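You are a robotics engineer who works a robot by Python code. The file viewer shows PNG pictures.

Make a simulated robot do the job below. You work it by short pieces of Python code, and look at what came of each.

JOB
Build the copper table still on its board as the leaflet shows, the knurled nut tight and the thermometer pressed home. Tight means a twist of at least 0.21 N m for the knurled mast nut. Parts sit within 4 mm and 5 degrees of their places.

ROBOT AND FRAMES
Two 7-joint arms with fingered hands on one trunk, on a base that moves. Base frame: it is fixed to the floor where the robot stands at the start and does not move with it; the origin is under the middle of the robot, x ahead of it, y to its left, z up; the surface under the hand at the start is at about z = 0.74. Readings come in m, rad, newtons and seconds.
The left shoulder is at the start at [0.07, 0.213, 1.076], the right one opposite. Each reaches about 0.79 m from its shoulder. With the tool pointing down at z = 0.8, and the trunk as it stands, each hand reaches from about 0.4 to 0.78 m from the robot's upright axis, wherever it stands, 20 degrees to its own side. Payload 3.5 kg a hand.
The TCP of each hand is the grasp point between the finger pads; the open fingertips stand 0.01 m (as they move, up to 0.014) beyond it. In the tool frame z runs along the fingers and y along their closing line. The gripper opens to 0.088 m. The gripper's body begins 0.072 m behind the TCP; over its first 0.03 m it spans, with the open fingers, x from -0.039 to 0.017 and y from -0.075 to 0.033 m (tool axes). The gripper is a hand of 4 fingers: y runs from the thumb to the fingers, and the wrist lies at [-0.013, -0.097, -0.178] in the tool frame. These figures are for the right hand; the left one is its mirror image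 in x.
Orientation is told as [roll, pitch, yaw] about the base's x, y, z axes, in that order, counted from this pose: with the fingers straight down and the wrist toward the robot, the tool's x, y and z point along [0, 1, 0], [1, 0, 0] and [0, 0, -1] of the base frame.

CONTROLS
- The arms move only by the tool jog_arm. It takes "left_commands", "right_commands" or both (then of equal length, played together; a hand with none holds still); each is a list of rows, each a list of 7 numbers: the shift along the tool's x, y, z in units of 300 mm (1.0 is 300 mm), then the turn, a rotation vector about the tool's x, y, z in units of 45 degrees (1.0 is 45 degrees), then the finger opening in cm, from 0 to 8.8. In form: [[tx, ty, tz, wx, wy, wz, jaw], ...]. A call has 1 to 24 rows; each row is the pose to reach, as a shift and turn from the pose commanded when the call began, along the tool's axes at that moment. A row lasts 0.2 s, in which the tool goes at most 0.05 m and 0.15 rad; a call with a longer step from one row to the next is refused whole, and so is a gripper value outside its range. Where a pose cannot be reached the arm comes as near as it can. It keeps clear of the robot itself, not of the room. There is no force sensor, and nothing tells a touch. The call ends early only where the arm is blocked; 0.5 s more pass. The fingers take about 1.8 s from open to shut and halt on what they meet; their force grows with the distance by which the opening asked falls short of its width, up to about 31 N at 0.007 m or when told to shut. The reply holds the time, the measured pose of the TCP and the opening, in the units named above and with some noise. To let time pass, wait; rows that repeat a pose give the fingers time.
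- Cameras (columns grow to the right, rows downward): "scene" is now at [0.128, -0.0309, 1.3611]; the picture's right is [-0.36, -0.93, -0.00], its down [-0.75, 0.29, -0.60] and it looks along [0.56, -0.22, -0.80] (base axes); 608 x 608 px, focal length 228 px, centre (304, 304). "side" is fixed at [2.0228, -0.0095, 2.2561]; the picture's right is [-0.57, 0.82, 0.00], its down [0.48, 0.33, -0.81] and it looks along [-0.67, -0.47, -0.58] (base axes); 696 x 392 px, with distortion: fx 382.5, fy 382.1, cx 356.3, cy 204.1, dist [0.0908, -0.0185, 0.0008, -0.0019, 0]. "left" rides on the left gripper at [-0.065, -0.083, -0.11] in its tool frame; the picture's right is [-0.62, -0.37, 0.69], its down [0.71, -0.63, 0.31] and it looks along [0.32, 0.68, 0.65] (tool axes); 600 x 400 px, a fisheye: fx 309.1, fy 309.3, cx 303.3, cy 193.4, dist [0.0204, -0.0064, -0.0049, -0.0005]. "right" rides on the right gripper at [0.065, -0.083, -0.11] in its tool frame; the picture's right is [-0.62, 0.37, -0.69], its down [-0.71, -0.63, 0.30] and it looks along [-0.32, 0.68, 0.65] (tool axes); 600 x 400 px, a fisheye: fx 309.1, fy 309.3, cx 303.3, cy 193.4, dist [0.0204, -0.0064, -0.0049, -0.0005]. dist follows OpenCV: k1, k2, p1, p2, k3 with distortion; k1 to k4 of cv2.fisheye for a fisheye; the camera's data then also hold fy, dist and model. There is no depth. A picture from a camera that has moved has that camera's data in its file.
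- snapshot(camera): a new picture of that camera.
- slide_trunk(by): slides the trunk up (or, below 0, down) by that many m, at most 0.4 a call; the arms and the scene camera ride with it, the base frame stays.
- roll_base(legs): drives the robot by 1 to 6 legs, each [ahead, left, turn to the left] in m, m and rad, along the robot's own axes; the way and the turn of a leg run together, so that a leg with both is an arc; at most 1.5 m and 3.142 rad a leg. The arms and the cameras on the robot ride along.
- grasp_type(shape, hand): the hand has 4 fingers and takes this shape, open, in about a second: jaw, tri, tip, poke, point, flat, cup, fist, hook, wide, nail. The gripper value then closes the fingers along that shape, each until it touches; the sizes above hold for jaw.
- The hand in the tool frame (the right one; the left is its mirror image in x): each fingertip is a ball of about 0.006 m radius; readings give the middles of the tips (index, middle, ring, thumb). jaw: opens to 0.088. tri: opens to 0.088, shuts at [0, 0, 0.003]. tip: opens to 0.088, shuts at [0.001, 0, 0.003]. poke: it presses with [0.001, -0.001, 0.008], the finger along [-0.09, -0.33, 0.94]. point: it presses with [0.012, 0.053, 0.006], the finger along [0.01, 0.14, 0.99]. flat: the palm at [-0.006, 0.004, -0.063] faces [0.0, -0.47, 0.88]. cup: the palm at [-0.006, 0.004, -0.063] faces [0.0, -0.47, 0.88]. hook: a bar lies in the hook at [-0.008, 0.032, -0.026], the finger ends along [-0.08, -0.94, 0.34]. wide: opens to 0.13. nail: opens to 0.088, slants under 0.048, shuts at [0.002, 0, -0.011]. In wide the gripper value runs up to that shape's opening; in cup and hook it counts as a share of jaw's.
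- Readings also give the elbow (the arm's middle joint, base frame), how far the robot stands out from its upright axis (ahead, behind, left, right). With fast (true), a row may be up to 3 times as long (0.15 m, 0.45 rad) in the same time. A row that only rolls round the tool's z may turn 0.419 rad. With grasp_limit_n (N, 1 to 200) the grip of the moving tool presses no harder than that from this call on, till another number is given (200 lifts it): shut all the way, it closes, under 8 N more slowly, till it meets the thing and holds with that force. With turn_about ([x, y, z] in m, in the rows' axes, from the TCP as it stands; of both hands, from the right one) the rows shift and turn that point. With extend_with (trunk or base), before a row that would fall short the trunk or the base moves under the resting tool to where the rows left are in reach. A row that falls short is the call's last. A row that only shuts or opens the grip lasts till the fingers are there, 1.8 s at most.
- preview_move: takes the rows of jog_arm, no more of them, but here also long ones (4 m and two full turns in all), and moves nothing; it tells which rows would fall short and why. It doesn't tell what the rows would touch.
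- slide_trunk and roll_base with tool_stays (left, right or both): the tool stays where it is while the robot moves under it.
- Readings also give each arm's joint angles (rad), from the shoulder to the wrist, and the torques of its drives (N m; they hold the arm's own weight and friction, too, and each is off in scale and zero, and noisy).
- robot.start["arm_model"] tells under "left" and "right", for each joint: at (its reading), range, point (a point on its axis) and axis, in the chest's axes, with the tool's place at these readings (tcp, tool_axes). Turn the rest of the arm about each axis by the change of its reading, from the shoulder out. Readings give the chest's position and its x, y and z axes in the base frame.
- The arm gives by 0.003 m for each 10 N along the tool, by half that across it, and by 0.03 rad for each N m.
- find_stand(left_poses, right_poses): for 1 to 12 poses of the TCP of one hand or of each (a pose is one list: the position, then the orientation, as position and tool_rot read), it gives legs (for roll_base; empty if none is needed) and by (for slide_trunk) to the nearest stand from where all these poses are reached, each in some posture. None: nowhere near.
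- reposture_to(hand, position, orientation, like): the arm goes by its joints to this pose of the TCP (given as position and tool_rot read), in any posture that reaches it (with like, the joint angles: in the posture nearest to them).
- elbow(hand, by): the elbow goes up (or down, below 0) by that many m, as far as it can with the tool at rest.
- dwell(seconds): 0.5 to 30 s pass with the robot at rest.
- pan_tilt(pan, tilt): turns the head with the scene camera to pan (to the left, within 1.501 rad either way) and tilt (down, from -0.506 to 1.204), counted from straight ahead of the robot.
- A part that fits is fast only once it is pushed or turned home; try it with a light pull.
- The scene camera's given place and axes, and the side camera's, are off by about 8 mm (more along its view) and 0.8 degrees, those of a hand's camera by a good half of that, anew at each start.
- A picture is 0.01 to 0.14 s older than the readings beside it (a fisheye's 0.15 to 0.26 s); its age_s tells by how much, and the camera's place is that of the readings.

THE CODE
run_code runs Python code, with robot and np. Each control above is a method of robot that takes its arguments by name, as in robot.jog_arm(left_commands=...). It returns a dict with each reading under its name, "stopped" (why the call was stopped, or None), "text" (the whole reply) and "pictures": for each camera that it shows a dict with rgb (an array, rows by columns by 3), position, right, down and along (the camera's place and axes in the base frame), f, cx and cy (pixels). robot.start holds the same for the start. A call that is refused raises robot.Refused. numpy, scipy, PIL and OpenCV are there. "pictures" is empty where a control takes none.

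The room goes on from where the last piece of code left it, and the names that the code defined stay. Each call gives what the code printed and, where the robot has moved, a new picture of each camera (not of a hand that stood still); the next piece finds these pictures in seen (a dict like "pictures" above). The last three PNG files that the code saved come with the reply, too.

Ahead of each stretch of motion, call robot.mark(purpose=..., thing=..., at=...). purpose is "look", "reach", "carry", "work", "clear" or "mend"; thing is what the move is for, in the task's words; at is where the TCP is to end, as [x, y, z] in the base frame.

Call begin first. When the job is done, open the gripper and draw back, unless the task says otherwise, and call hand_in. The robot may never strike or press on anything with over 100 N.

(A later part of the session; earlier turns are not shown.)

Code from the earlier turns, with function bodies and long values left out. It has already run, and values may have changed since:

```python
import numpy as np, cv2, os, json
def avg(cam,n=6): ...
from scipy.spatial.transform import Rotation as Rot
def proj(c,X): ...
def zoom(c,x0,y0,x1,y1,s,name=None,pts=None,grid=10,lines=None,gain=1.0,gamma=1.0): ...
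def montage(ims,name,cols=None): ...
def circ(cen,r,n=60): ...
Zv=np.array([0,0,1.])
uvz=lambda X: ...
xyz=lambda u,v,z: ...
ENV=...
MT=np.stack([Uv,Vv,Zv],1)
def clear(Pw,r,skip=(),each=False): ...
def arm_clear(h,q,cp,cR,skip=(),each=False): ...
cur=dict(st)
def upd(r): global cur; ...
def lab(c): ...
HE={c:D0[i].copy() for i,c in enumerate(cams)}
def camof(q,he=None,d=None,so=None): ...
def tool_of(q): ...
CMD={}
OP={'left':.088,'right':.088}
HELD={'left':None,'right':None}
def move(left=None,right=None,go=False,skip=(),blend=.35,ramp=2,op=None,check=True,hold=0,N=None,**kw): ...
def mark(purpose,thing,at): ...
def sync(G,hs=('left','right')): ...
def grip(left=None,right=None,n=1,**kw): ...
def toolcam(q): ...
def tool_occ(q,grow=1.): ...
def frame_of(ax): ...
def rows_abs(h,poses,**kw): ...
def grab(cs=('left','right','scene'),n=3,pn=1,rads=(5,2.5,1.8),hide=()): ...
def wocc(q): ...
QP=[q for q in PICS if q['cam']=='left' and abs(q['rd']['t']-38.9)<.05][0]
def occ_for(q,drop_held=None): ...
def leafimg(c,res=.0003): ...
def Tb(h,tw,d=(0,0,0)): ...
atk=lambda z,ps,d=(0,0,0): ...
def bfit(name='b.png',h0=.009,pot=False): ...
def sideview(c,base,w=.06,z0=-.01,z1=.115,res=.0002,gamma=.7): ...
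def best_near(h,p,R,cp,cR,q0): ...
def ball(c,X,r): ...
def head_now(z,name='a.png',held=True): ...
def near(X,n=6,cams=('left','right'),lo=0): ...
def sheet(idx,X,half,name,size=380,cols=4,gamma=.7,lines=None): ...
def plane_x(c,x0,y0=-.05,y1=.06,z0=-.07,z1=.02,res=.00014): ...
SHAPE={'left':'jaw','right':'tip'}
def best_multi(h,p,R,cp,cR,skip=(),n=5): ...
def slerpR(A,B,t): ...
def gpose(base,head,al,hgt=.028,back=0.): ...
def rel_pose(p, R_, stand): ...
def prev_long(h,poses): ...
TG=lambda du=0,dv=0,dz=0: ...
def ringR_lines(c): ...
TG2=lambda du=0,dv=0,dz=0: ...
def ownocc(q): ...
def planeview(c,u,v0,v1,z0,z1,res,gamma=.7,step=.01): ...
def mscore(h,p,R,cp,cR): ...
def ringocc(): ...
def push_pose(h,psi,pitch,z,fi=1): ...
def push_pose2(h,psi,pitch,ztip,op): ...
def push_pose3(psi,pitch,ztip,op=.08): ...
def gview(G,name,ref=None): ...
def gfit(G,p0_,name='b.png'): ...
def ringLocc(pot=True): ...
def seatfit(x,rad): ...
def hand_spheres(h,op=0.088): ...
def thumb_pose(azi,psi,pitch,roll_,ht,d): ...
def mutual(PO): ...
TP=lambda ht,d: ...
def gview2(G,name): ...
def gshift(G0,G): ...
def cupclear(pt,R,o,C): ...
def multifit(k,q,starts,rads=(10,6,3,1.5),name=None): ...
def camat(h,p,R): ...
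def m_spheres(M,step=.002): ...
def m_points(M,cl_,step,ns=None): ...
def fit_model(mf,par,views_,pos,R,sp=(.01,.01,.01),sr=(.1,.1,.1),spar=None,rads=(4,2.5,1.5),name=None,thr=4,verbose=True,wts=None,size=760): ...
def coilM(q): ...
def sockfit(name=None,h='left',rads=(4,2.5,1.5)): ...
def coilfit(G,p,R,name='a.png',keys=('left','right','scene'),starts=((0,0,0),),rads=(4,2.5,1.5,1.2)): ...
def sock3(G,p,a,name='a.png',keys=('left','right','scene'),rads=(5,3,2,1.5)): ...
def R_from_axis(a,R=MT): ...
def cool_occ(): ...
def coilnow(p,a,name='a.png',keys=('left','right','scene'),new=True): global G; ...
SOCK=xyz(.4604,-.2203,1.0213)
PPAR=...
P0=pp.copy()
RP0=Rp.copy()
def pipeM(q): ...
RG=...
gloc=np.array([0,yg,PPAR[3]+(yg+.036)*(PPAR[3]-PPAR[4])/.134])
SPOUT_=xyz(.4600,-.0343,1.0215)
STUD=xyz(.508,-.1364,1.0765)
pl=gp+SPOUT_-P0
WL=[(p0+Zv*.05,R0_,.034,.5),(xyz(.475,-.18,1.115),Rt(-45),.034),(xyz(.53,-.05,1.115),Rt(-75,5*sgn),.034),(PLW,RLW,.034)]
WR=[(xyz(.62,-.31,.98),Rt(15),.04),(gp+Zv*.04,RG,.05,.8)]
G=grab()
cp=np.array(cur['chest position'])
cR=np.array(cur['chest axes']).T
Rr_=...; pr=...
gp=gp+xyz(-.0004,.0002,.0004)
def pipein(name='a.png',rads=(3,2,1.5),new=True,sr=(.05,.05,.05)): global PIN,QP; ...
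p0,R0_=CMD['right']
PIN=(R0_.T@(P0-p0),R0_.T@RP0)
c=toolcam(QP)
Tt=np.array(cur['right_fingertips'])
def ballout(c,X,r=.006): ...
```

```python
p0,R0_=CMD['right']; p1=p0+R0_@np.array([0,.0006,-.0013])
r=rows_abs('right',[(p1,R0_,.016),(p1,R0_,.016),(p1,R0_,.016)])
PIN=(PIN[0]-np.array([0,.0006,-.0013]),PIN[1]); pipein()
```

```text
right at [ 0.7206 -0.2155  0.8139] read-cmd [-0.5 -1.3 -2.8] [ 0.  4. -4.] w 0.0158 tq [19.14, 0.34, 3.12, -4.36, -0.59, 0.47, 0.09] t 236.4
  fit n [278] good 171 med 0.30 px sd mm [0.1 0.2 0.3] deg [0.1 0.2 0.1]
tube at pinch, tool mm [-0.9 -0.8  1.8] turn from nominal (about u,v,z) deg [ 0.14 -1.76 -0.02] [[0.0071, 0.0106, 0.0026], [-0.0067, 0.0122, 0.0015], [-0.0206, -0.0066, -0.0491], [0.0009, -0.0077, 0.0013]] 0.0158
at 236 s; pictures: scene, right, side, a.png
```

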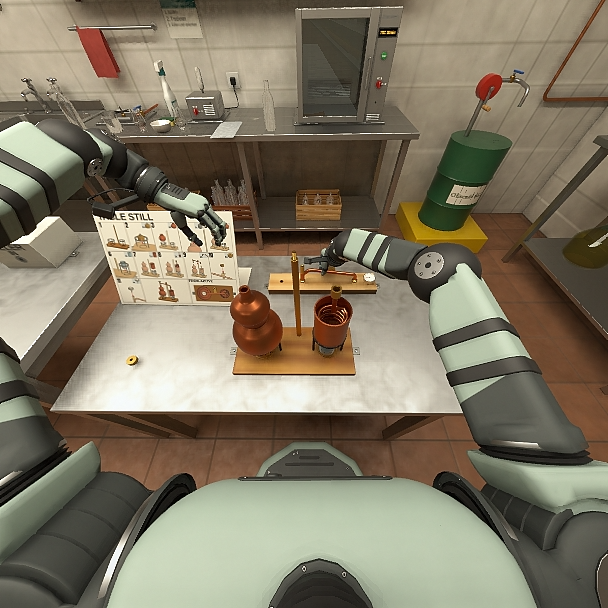

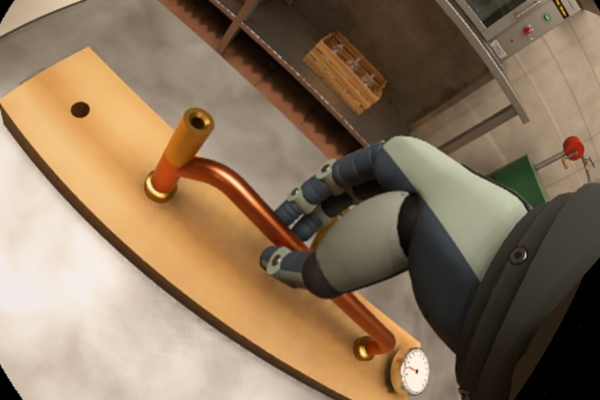

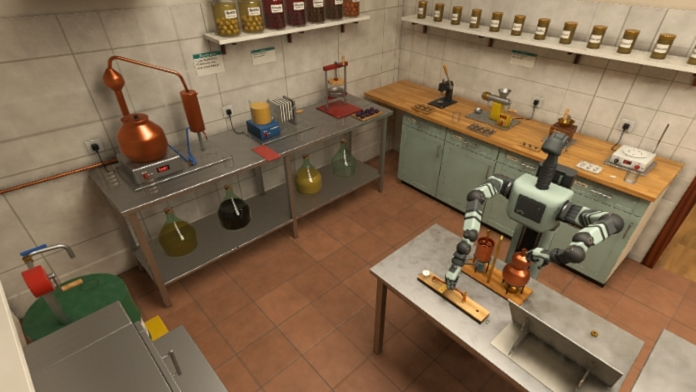

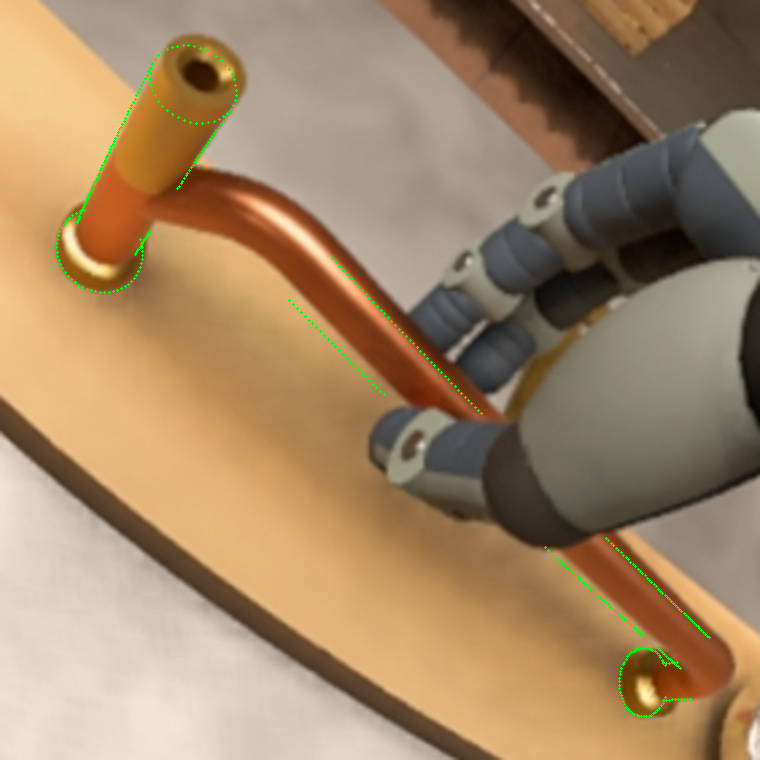

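```python
def pipein(name='a.png',new=True,starts=((0,0,0,0),(0,.002,0,0),(0,.002,0,2),(0,-.002,0,-2),(0,0,-.002,0),(0,0,.002,0),(0,0,0,3),(0,0,0,-3)),rads=(5,3,2,1.5)):
    global PIN,QP
    if new: QP={'cam':'right','raw':avg('right',3),'rd':dict(cur)}; lab(QP['raw'])
    V=[(toolcam(QP),tool_occ(QP))]; res=[]
    for dx,dy,dz,rl in starts:
        p,R=PIN; g=p+R@gloc+[dx,dy,dz]; R=R@Rot.from_rotvec([0,np.radians(rl),0]).as_matrix()
        o=fit_model(pipeM,PPAR,V,g-R@gloc,R,sp=(.005,.005,.005),sr=(.05,.05,.05),rads=rads,verbose=False); res.append((fit_model.score,o))
    res.sort(key=lambda x:-x[0]); print([int(s) for s,o in res])
    p,R,_=fit_model(pipeM,PPAR,V,*res[0][1][:2],sp=(.005,.005,.005),sr=(.05,.05,.05),rads=(1.5,),name=name); PIN=(p,R)
    print('tube at pinch, tool mm',np.round((p+R@gloc)*1000,1),'turn from nominal (about u,v,z) deg',np.round(np.degrees(Rot.from_matrix((RG.T@RP0).T@R).as_rotvec()),2),cur['right_fingertips'],cur['right_gripper_width'])
PIN=(np.array([-.0003,.0007,.0011])-RG.T@RP0@gloc,RG.T@RP0); pipein(new=False)
```

```text
[272, 271, 229, 221, 217, 212, 208, 170]
  fit n [348] good 270 med 0.17 px sd mm [0.1 0.1 0.2] deg [0.1 0.1 0. ]
tube at pinch, tool mm [-0.3  1.4  1.7] turn from nominal (about u,v,z) deg [-0.14  1.65 -0.19] [[0.0071, 0.0106, 0.0026], [-0.0067, 0.0122, 0.0015], [-0.0206, -0.0066, -0.0491], [0.0009, -0.0077, 0.0013]] 0.0158
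at 236 s; pictures: a.png
```

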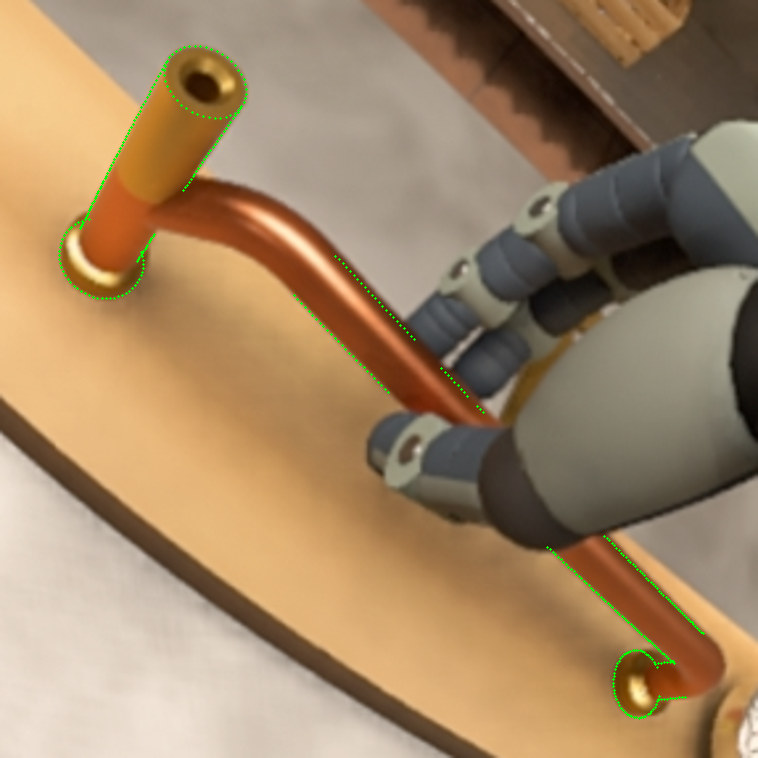

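```python
r=grip(right=0,grasp_limit_n=10); pipein(name='b.png')
p0,R0_=CMD['right']; mark('carry','pipe',pl)
r=move(right=[(p0+Zv*.010,R0_,0,.12)],go=True,skip=('pipe',),hold=2,op=.01); pipein()
```

```text
right w 0.0104 [[0.0066, 0.0103, 0.0024], [-0.0079, 0.0102, 0.0029], [-0.0214, -0.0063, -0.0518], [0.0003, -0.0098, 0.003]] [ 0.3 -1.7 -2.6] t 237.5
[]
[275, 274, 264, 237, 222, 222, 216, 175]
  fit n [357] good 276 med 0.20 px sd mm [0.  0.1 0.2] deg [0.1 0.1 0.1]
tube at pinch, tool mm [-0.4  2.2  1.6] turn from nominal (about u,v,z) deg [-0.17  2.67 -0.18] [[0.0066, 0.0103, 0.0024], [-0.0079, 0.0102, 0.0029], [-0.0214, -0.0063, -0.0518], [0.0003, -0.0098, 0.003]] 0.0104
right 6 rows; hand (0.04, 'rack', 0) arm (0.044, 'coil', 0) held (9.0,) ikerr 0.0000 margin 0.39 [ 1.83 -0.01  0.68  0.92  0.53 -0.16 -0.28]
right at [ 0.7206 -0.2155  0.8239] read-cmd mm [-0.7 -2.7 -0.6] mrad [ 2.  4. -4.] w 0.0102 t 239.0
NOTE ["right joints allow a turn about the tool's z of: [0.524, -1.047]"]
[283, 244, 243, 242, 242, 240, 240, 237]
  fit n [366] good 281 med 0.21 px sd mm [0.  0.1 0.2] deg [0.1 0.1 0. ]
tube at pinch, tool mm [-0.7  2.3  1.8] turn from nominal (about u,v,z) deg [1.64 4.15 1.3 ] [[0.0066, 0.0103, 0.0024], [-0.0078, 0.0112, 0.0028], [-0.0208, -0.0038, -0.0554], [0.0003, -0.0098, 0.003]] 0.0102
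at 239 s; pictures: scene, right, side, b.png, a.png
```

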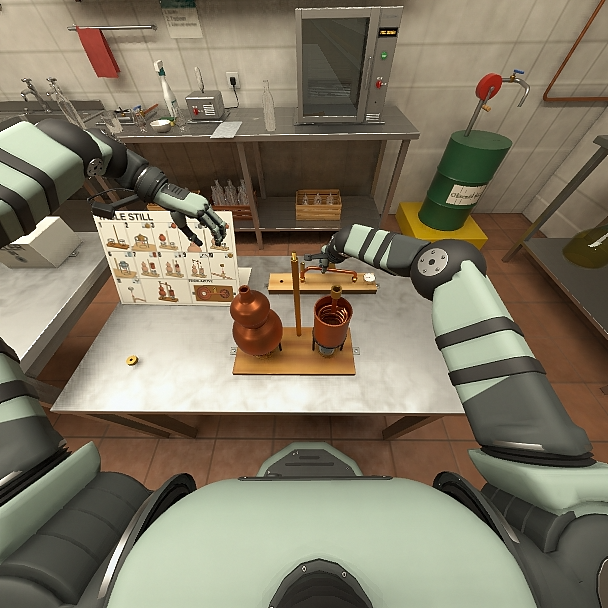

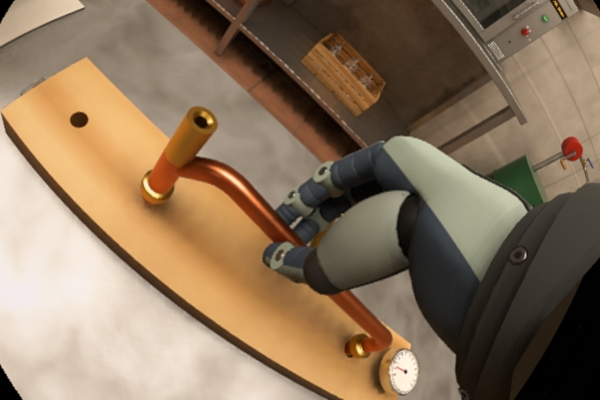

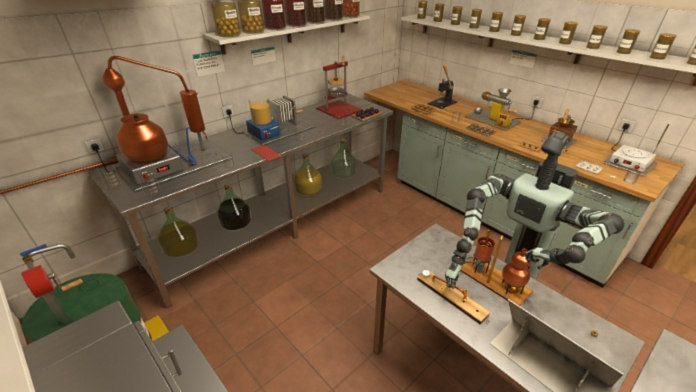

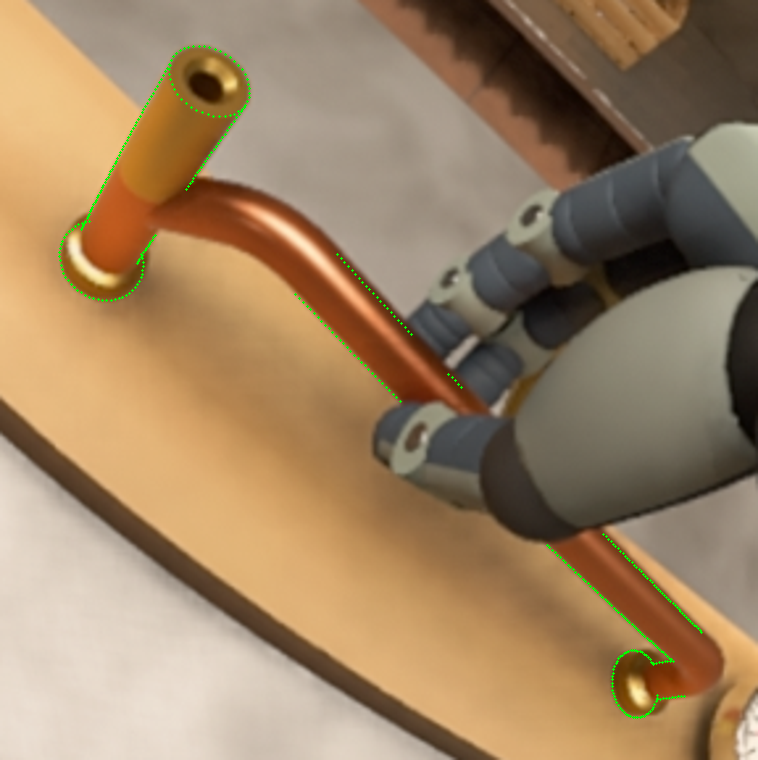

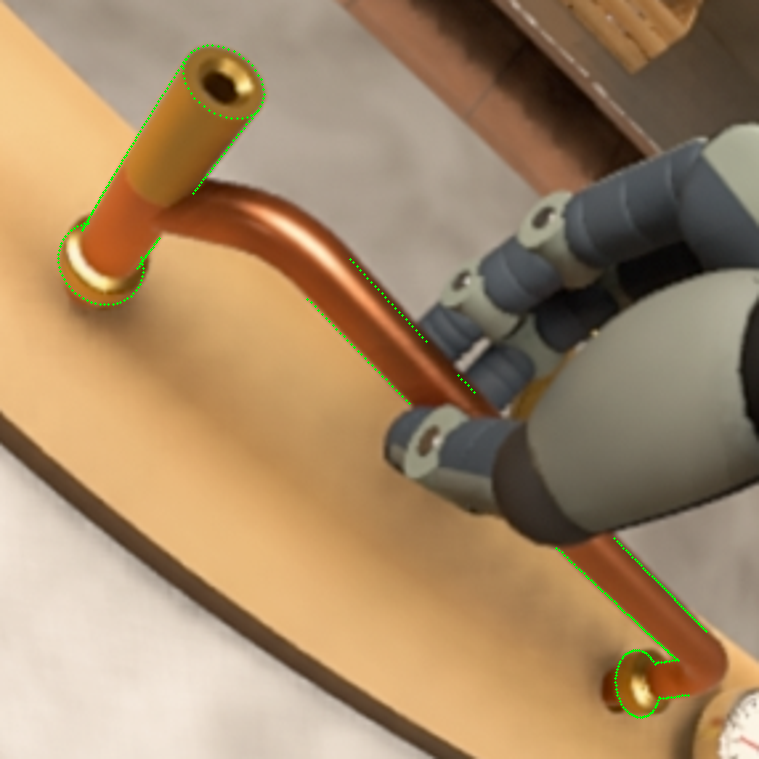

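```python
G=grab(('right',)); sync(G,('right',))
def pipe_pose(P,R=None):
    R=RP0 if R is None else R; Rt_=R@PIN[1].T; return P-Rt_@PIN[0],Rt_
W=[pipe_pose(P0+Zv*.016)+(0,.12),pipe_pose(P0+Zv*.030)+(0,.2)]
r=move(right=W,go=True,skip=('pipe',),hold=2,op=.01); pipein()
zoom(toolcam(QP),120,90,420,390,4,grid=0,gamma=.8).save('b.png')
```

```text
[(62, 0.07)]
{'right': [0.0, -0.3, -1.2, 1.1, -0.5, -0.7]}
sync right [-1.1 -0.4  0.8] [ 2.  5. -2.]
right 7 rows; hand (0.05, 'rack', 0) arm (0.045, 'coil', 2) held (9.0,) ikerr 0.0000 margin 0.40 [ 1.89  0.01  0.69  1.05  0.56 -0.04 -0.24]
right at [ 0.718  -0.2147  0.8415] read-cmd mm [ 0.9 -0.3 -2.3] mrad [ 5. -5. -6.] w 0.0101 t 240.5
NOTE ["right joints allow a turn about the tool's z of: [0.524, -1.222]"]
[258, 258, 247, 214, 211, 201, 180, 172]
  fit n [368] good 239 med 0.24 px sd mm [0.  0.1 0.2] deg [0.1 0.2 0. ]
tube at pinch, tool mm [-0.7  2.1  1.4] turn from nominal (about u,v,z) deg [4.96 4.37 1.8 ] [[0.0066, 0.0103, 0.0024], [-0.0078, 0.0112, 0.0028], [-0.0208, -0.0038, -0.0554], [0.0003, -0.0098, 0.003]] 0.0101
at 241 s; pictures: scene, right, side, a.png, b.png
```

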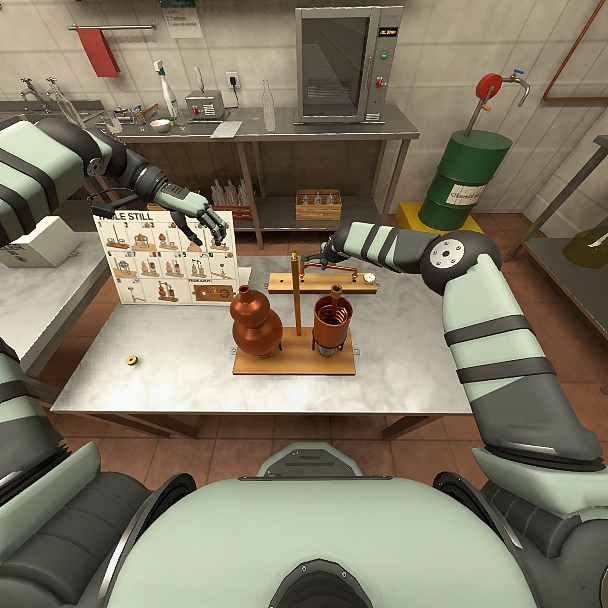

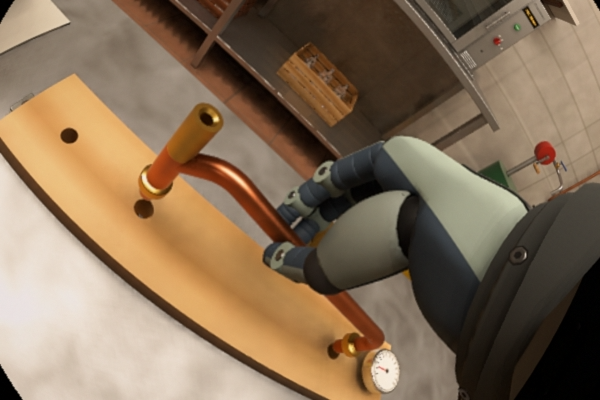

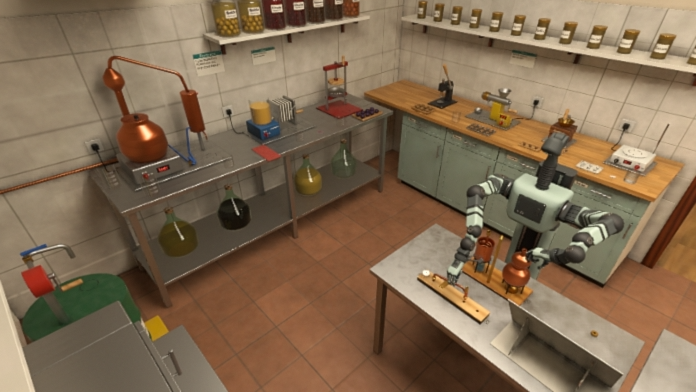

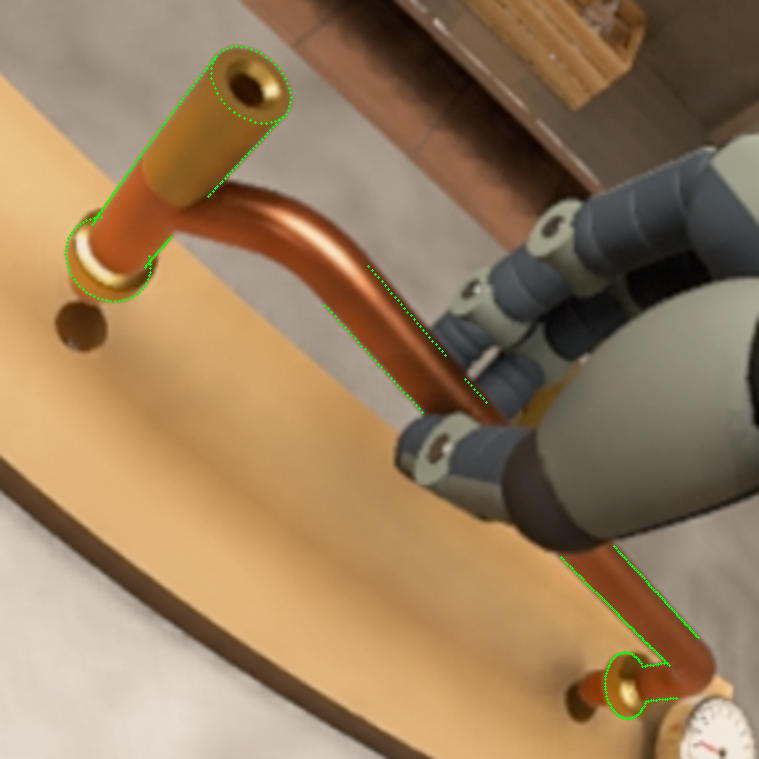

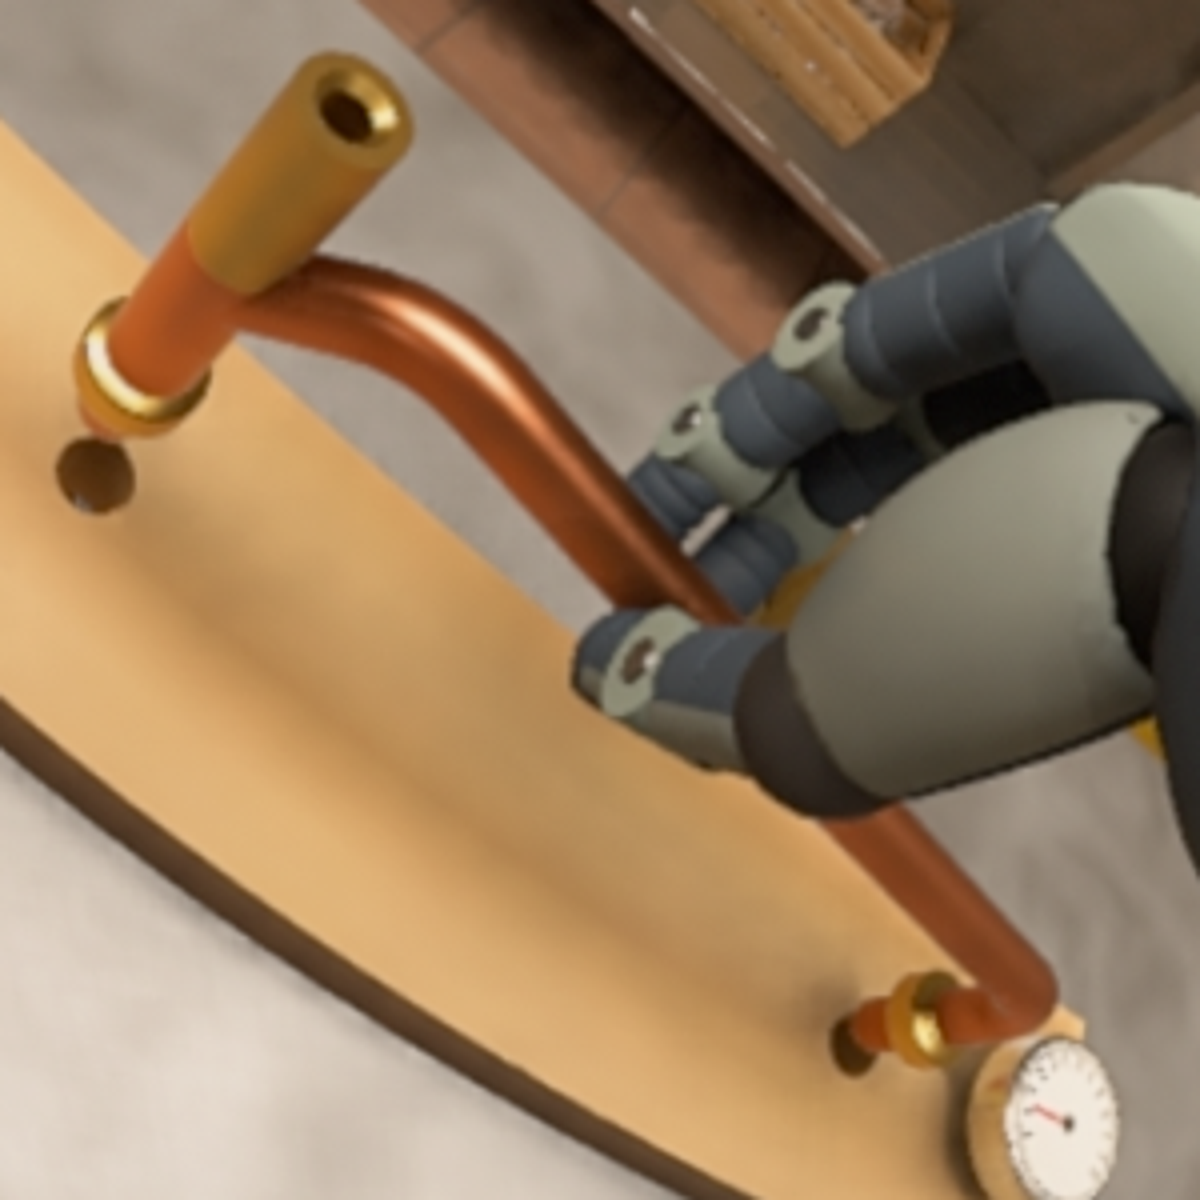

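```python
G=grab(('right',)); sync(G,('right',)); t0=cur['t']
r=move(right=[pipe_pose(P0+Zv*.026)+(0,.2)],go=True,skip=('pipe',),hold=1,op=.01,N=3); pipein(); print(cur['t']-t0)
```

```text
[(62, 0.08)]
{'right': [0.1, -1.1, -0.6, 0.8, -0.7, -0.7]}
sync right [ 0.   0.1 -1.1] [ 5. -5. -4.]
right 4 rows; hand (0.063, 'rack', 2) arm (0.041, 'coil', 2) held (9.0,) ikerr 0.0000 margin 0.38 [ 1.87 -0.02  0.71  1.01  0.63 -0.02 -0.27]
right at [ 0.7181 -0.2145  0.8371] read-cmd mm [ 0.7 -0.8 -1.2] mrad [ 1.  4. -3.] w 0.0106 t 241.6
NOTE ["right joints allow a turn about the tool's z of: [0.524, -1.222]"]
[277, 277, 277, 248, 233, 232, 230, 226]
  fit n [380] good 277 med 0.21 px sd mm [0.  0.1 0.2] deg [0.1 0.2 0. ]
tube at pinch, tool mm [-0.7  2.2  1.7] turn from nominal (about u,v,z) deg [4.98 4.39 1.69] [[0.0066, 0.0103, 0.0024], [-0.007, 0.0099, 0.0032], [-0.0208, -0.0038, -0.0554], [0.0003, -0.0098, 0.003]] 0.0106
1.0999999999999943
at 242 s; pictures: scene, right, side, a.png
```

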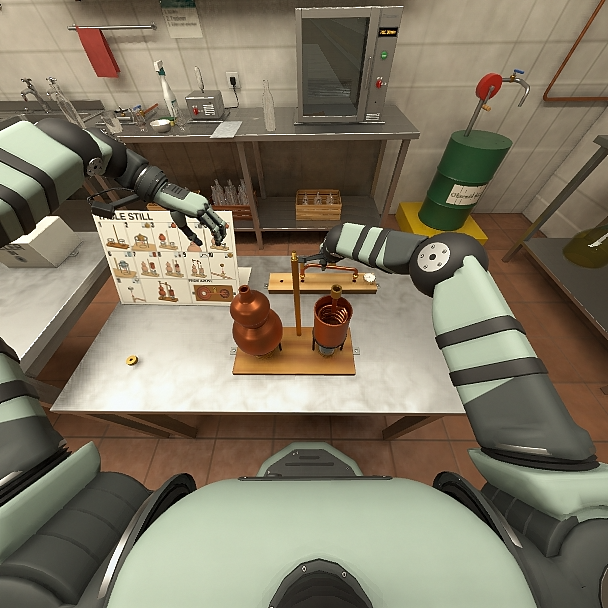

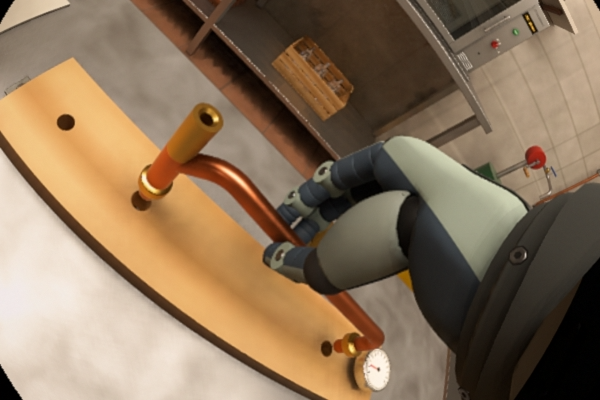

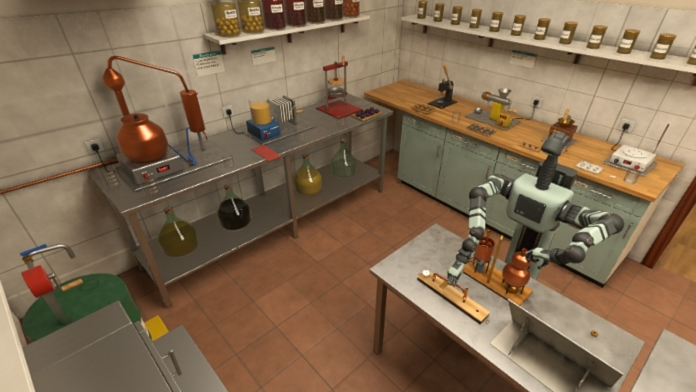

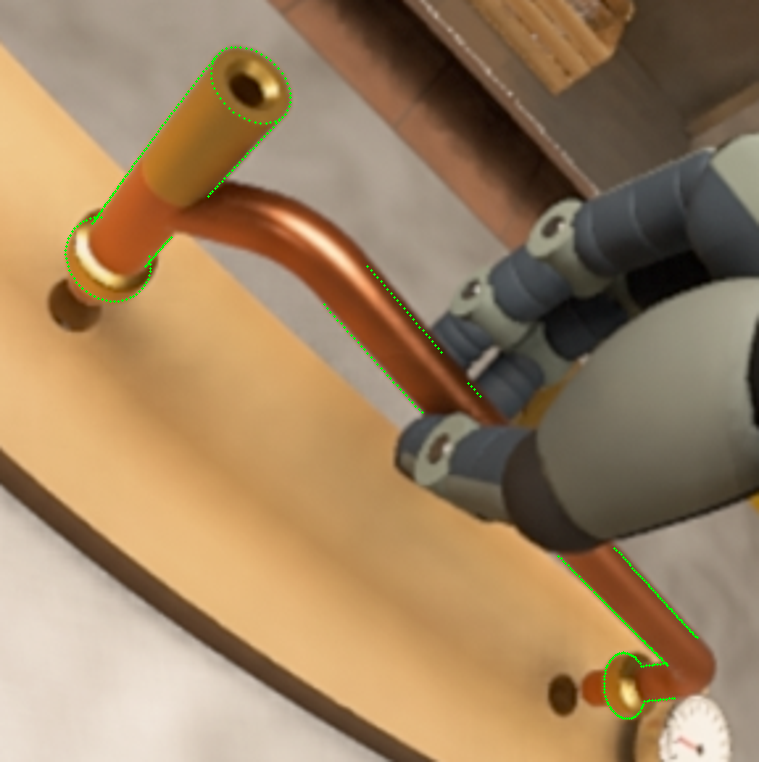

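```python
c=toolcam(QP); p,R=PIN; Ls=[proj(c,p+circ([0,y,z],r_)@R.T) for y,r_ in((0,.007),(-.1853,.0053)) for z in(-.010,-.014,-.018)]
montage([zoom(c,130,160,180,215,14,lines=Ls,grid=0,gamma=.8),zoom(c,318,320,368,375,14,lines=Ls,grid=0,gamma=.8)],'a.png',2)
G=grab(); sync(G,('right',)); ENV.pop('pipe',None)
S=m_spheres(pipeM(np.r_[PPAR[:14],.015,.015,.007,.0053]),.006); tab=np.array([(x,y,.039,.003) for x in np.arange(.01,.061,.008) for y in(-.113,-.102,-.091)]); S=np.r_[S,tab]
HELD['right']=np.c_[p+S[:,:3]@R.T,S[:,3]]
PT=xyz(.4601,-.0346,1.0213); RT=MT.copy()
W=[pipe_pose(P0+Zv*.06)+(0,.4),pipe_pose(xyz(.655,-.105,1.03),RT)+(0,.62),pipe_pose(xyz(.57,-.06,1.07),RT)+(0,.62),pipe_pose(PT+Zv*.046+xyz(.015,-.003,0),RT)+(0,.55),pipe_pose(PT+Zv*.032,RT)+(0,.3)]
PO=move(right=W,hold=2,op=.011,ramp=3); print(mutual(PO))
print([(round(float(x[0]),3),x[1]) for x in [clear(p_+HELD['right'][:,:3]@R_.T,HELD['right'][:,3]) for p_,R_,o in PO['right']]])
print(prev_long('right',[(w[0],w[1]) for w in W]+[pipe_pose(PT,RT)]))
```

```text
[(153, 0.09), (61, 0.08), (142, 0.13)]
{'left': [-0.4, 0.8, -0.4, -0.0, 0.9, -0.0], 'right': [-0.7, -0.1, -1.2, 0.6, -0.8, -1.4], 'scene': [-0.1, -0.1, -0.2, -0.1, -0.1, 0.1]}
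sync right [0.2 0.1 0.5] [ 1.  1. -0.]
right 24 rows; hand (0.033, 'mast', 17) arm (0.043, 'coil', 0) held (0.011, 'rack', 0) ikerr 0.0000 margin 0.26 [ 2.71 -0.03  1.28  1.72  1.2  -0.36  0.24]
preview: every row is in reach
[0.188 0.184 0.178 0.168 0.153 0.14  0.131 0.126 0.124 0.128 0.133 0.12
 0.101 0.082 0.068 0.063 0.066 0.076 0.087 0.092 0.095 0.096 0.096 0.096]
[(0.011, 'rack'), (0.018, 'rack'), (0.026, 'thermo'), (0.04, 'thermo'), (0.065, 'thermo'), (0.093, 'thermo'), (0.121, 'thermo'), (0.149, 'thermo'), (0.152, 'mast'), (0.144, 'mast'), (0.136, 'mast'), (0.12, 'mast'), (0.099, 'mast'), (0.079, 'mast'), (0.061, 'mast'), (0.042, 'mast'), (0.03, 'mast'), (0.027, 'mast'), (0.024, 'mast'), (0.018, 'mast'), (0.014, 'mast'), (0.013, 'mast'), (0.013, 'mast'), (0.013, 'mast')]
every row is in reach
at 242 s; pictures: scene, side, a.png
```

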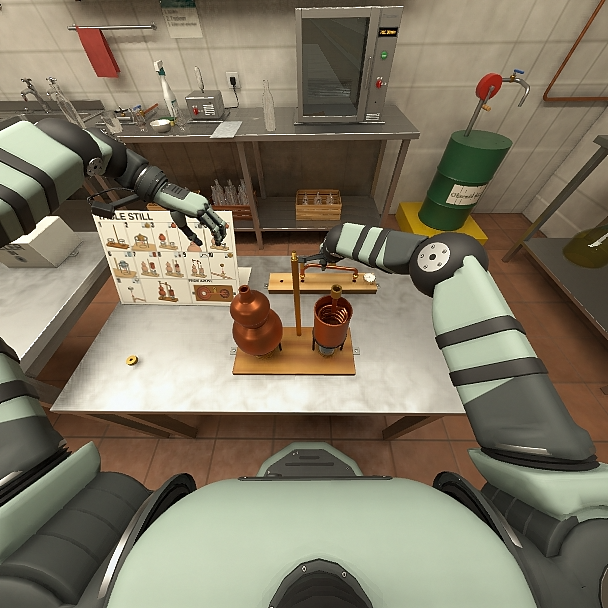

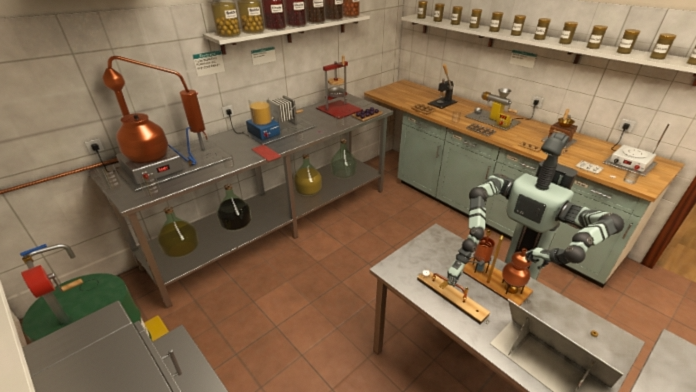

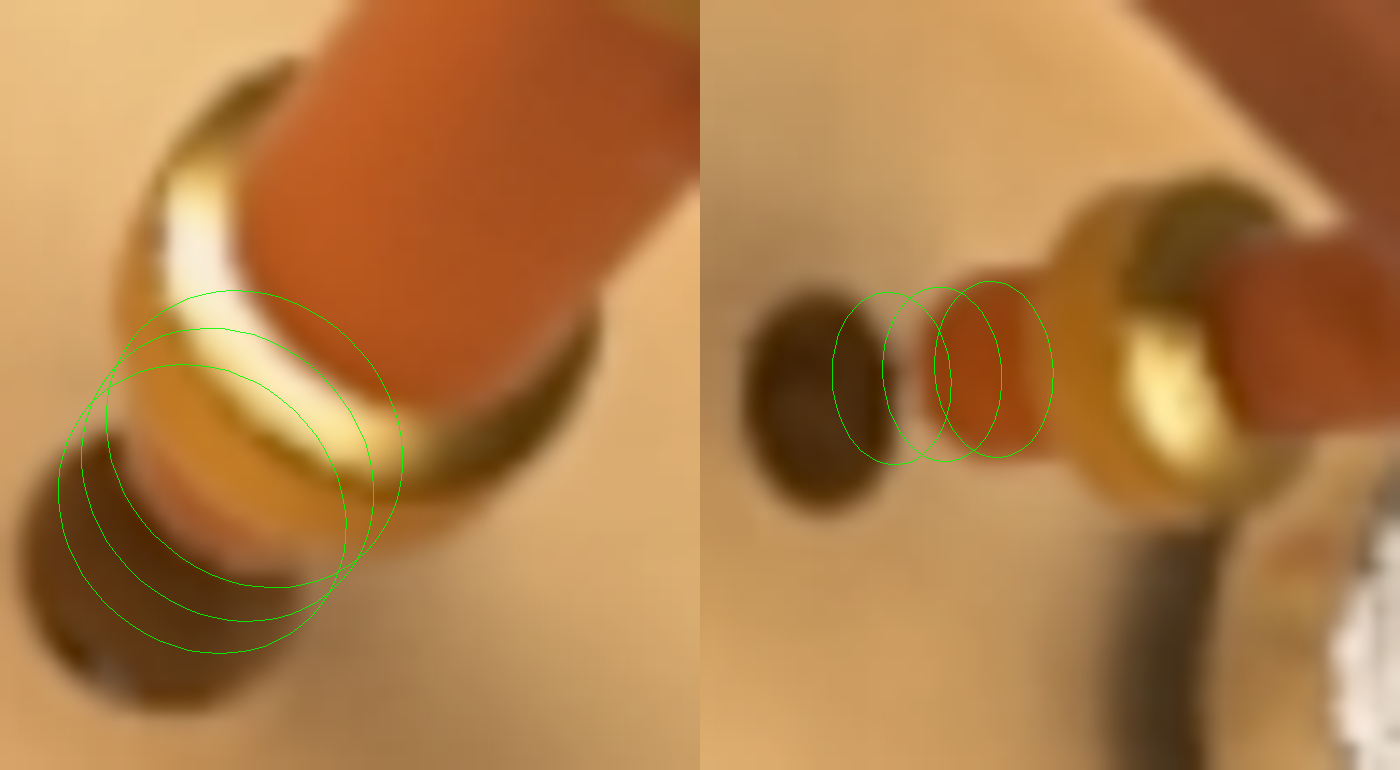

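```python
mark('carry','pipe',pipe_pose(PT,RT)[0])
r=move(right=W,hold=2,op=.011,ramp=3,go=True); pipein(name=None)
G=grab(); pt,Rt_=tool_of(G['right']); pw_,Rw_=pt+Rt_@PIN[0],Rt_@PIN[1]
def pipe_report(p,R,tag=''):
    f=lambda X:np.round(uvz(X)*1000,1)
    print(tag,'left stub tip-spout',f(p+R@[0,0,-.0115]-SPOUT_),'right stub tip-socket',f(p+R@[0,-.1853,-.0115]-SOCK),'hole-stud',f(p+R@[.048,-.102,.038]-STUD),'turn',np.round(np.degrees(Rot.from_matrix(MT.T@R).as_rotvec()),2))
pipe_report(pw_,Rw_,'hand')
V=[(camof(G[k]),occ_for(G[k])) for k in('right','left','scene')]
pw_,Rw_,_=fit_model(pipeM,PPAR,V,pw_,Rw_,sp=(.005,.005,.005),sr=(.05,.05,.05),rads=(3,2,1.5),name='a.png'); pipe_report(pw_,Rw_,'all')
```

```text
right 24 rows; hand (0.033, 'mast', 17) arm (0.043, 'coil', 0) held (0.011, 'rack', 0) ikerr 0.0000 margin 0.26 [ 2.71 -0.03  1.28  1.72  1.2  -0.36  0.24]
right at [ 0.4578 -0.1039  1.1012] read-cmd mm [ 0.3 -0.7 -1.9] mrad [-6.  2. -1.] w 0.0109 t 246.4
NOTE ["right joints allow a turn about the tool's z of: [0.349, -3.142]"]
[83, 82, 81, 79, 77, 75, 73, 68]
  fit n [200] good 77 med 0.69 px sd mm [0.1 0.2 0.4] deg [0.1 0.2 0.1]
tube at pinch, tool mm [-1.6 -1.3 -1.9] turn from nominal (about u,v,z) deg [ 7.94 -0.73  3.57] [[0.0086, 0.0088, 0.003], [-0.006, 0.0103, 0.0017], [-0.0208, -0.0038, -0.0554], [0.0004, -0.01, 0.0015]] 0.0109
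[(147, 0.09), (92, 0.07), (101, 0.11)]
{'left': [-0.5, 0.4, -0.1, -0.1, 1.0, 0.0], 'right': [-0.5, 0.5, -1.1, -0.4, -0.7, 0.1], 'scene': [0.1, 0.0, -0.1, -0.0, -0.3, 0.2]}
hand left stub tip-spout [-2.1  1.8 24.8] right stub tip-socket [ 4.8  2.8 17.2] hole-stud [-2.7  1.5 19.1] turn [ 2.52 -5.07  2.14]
  fit n [197, 91, 14] good 119 med 0.67 px sd mm [0.1 0.1 0.1] deg [0.1 0.2 0. ]
all left stub tip-spout [-2.2  1.8 25. ] right stub tip-socket [ 4.8  2.8 17.1] hole-stud [-2.4  1.5 18.8] turn [ 2.57 -4.74  2.18]
at 246 s; pictures: scene, right, side, a.png
```

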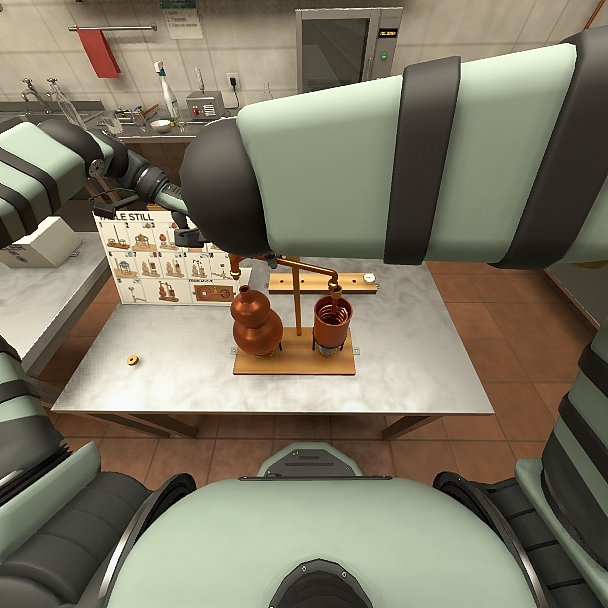

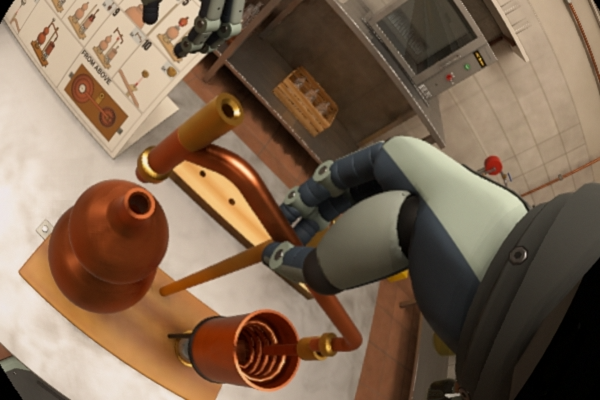

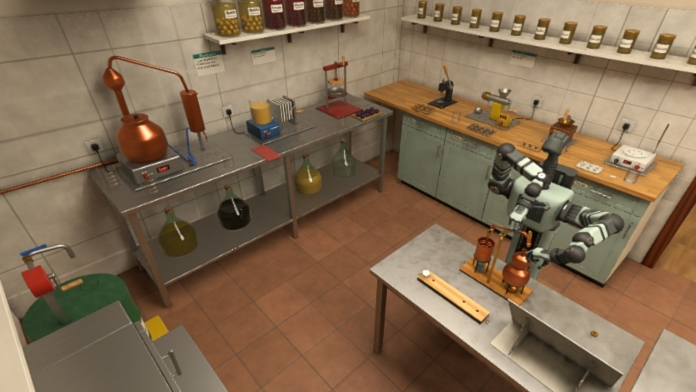

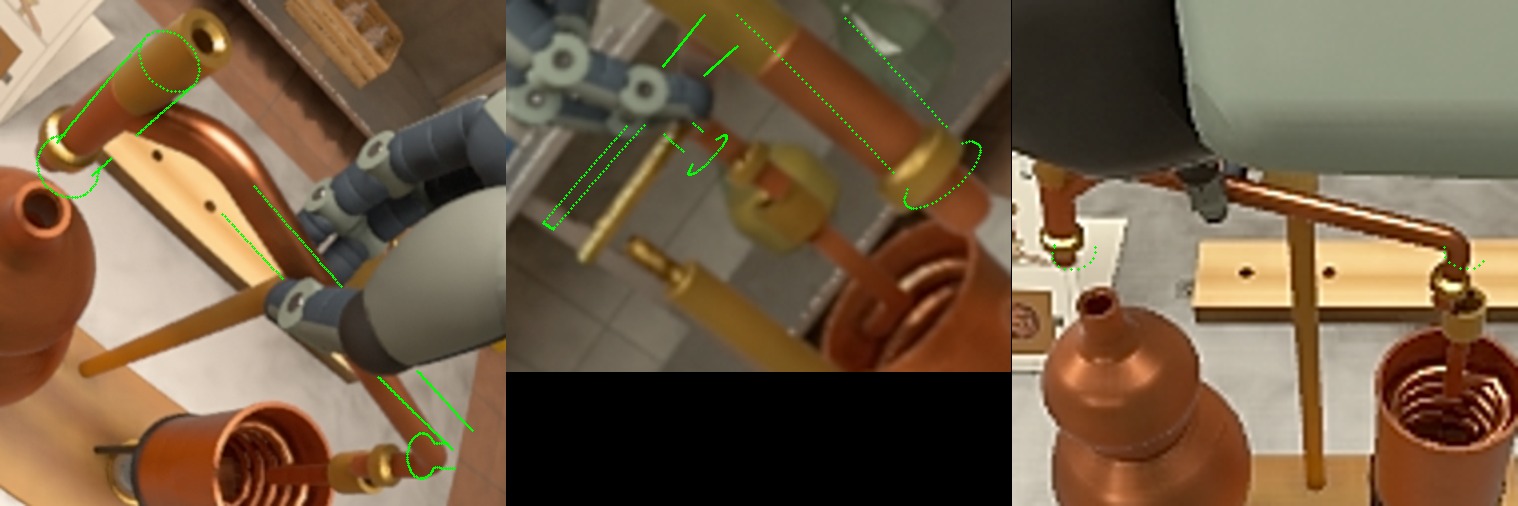

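```python
res=[]; Rn=RG.T@RP0
for ru in(9,11,13,15,17):
  for rv in(2,5,8):
    R=Rn@Rot.from_rotvec(np.radians([ru,rv,2])).as_matrix(); g=np.array([-.0007,.002,.0017])
    o=fit_model(pipeM,PPAR,V[:1],pt+Rt_@(g-R@gloc),Rt_@R,sp=(.005,.005,.005),sr=(.05,.05,.05),rads=(6,4,2,1.5),verbose=False); res.append((fit_model.score,o))
res.sort(key=lambda x:-x[0]); print([int(s) for s,o in res]); pw_,Rw_,_=res[0][1]; pipe_report(pw_,Rw_,'hand')
pw_,Rw_,_=fit_model(pipeM,PPAR,V,pw_,Rw_,sp=(.005,.005,.005),sr=(.05,.05,.05),rads=(3,2,1.5),name='a.png'); pipe_report(pw_,Rw_,'all')
PIN=(Rt_.T@(pw_-pt),Rt_.T@Rw_); print(np.round((PIN[0]+PIN[1]@gloc)*1000,1),np.round(np.degrees(Rot.from_matrix(Rn.T@PIN[1]).as_rotvec()),2))
zoom(camof(G['left']),210,0,440,170,6,grid=0,gamma=.7).save('b.png')
```

```text
[276, 275, 275, 274, 273, 273, 273, 270, 257, 253, 251, 248, 122, 118, 118]
hand left stub tip-spout [-0.3  8.4 29.7] right stub tip-socket [-3.7 11.4  1.5] hole-stud [-1.4  1.5  7.3] turn [ 8.82  0.76 -0.88]
  fit n [390, 330, 19] good 485 med 0.35 px sd mm [0.1 0.  0.1] deg [0.  0.1 0. ]
all left stub tip-spout [ 0.1  8.4 29.6] right stub tip-socket [-3.4 11.3  1.6] hole-stud [-1.2  1.4  7.5] turn [ 8.75  0.54 -0.92]
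[-0.5  2.2  1.8] [13.97  5.12  0.54]
at 246 s; pictures: a.png, b.png
```

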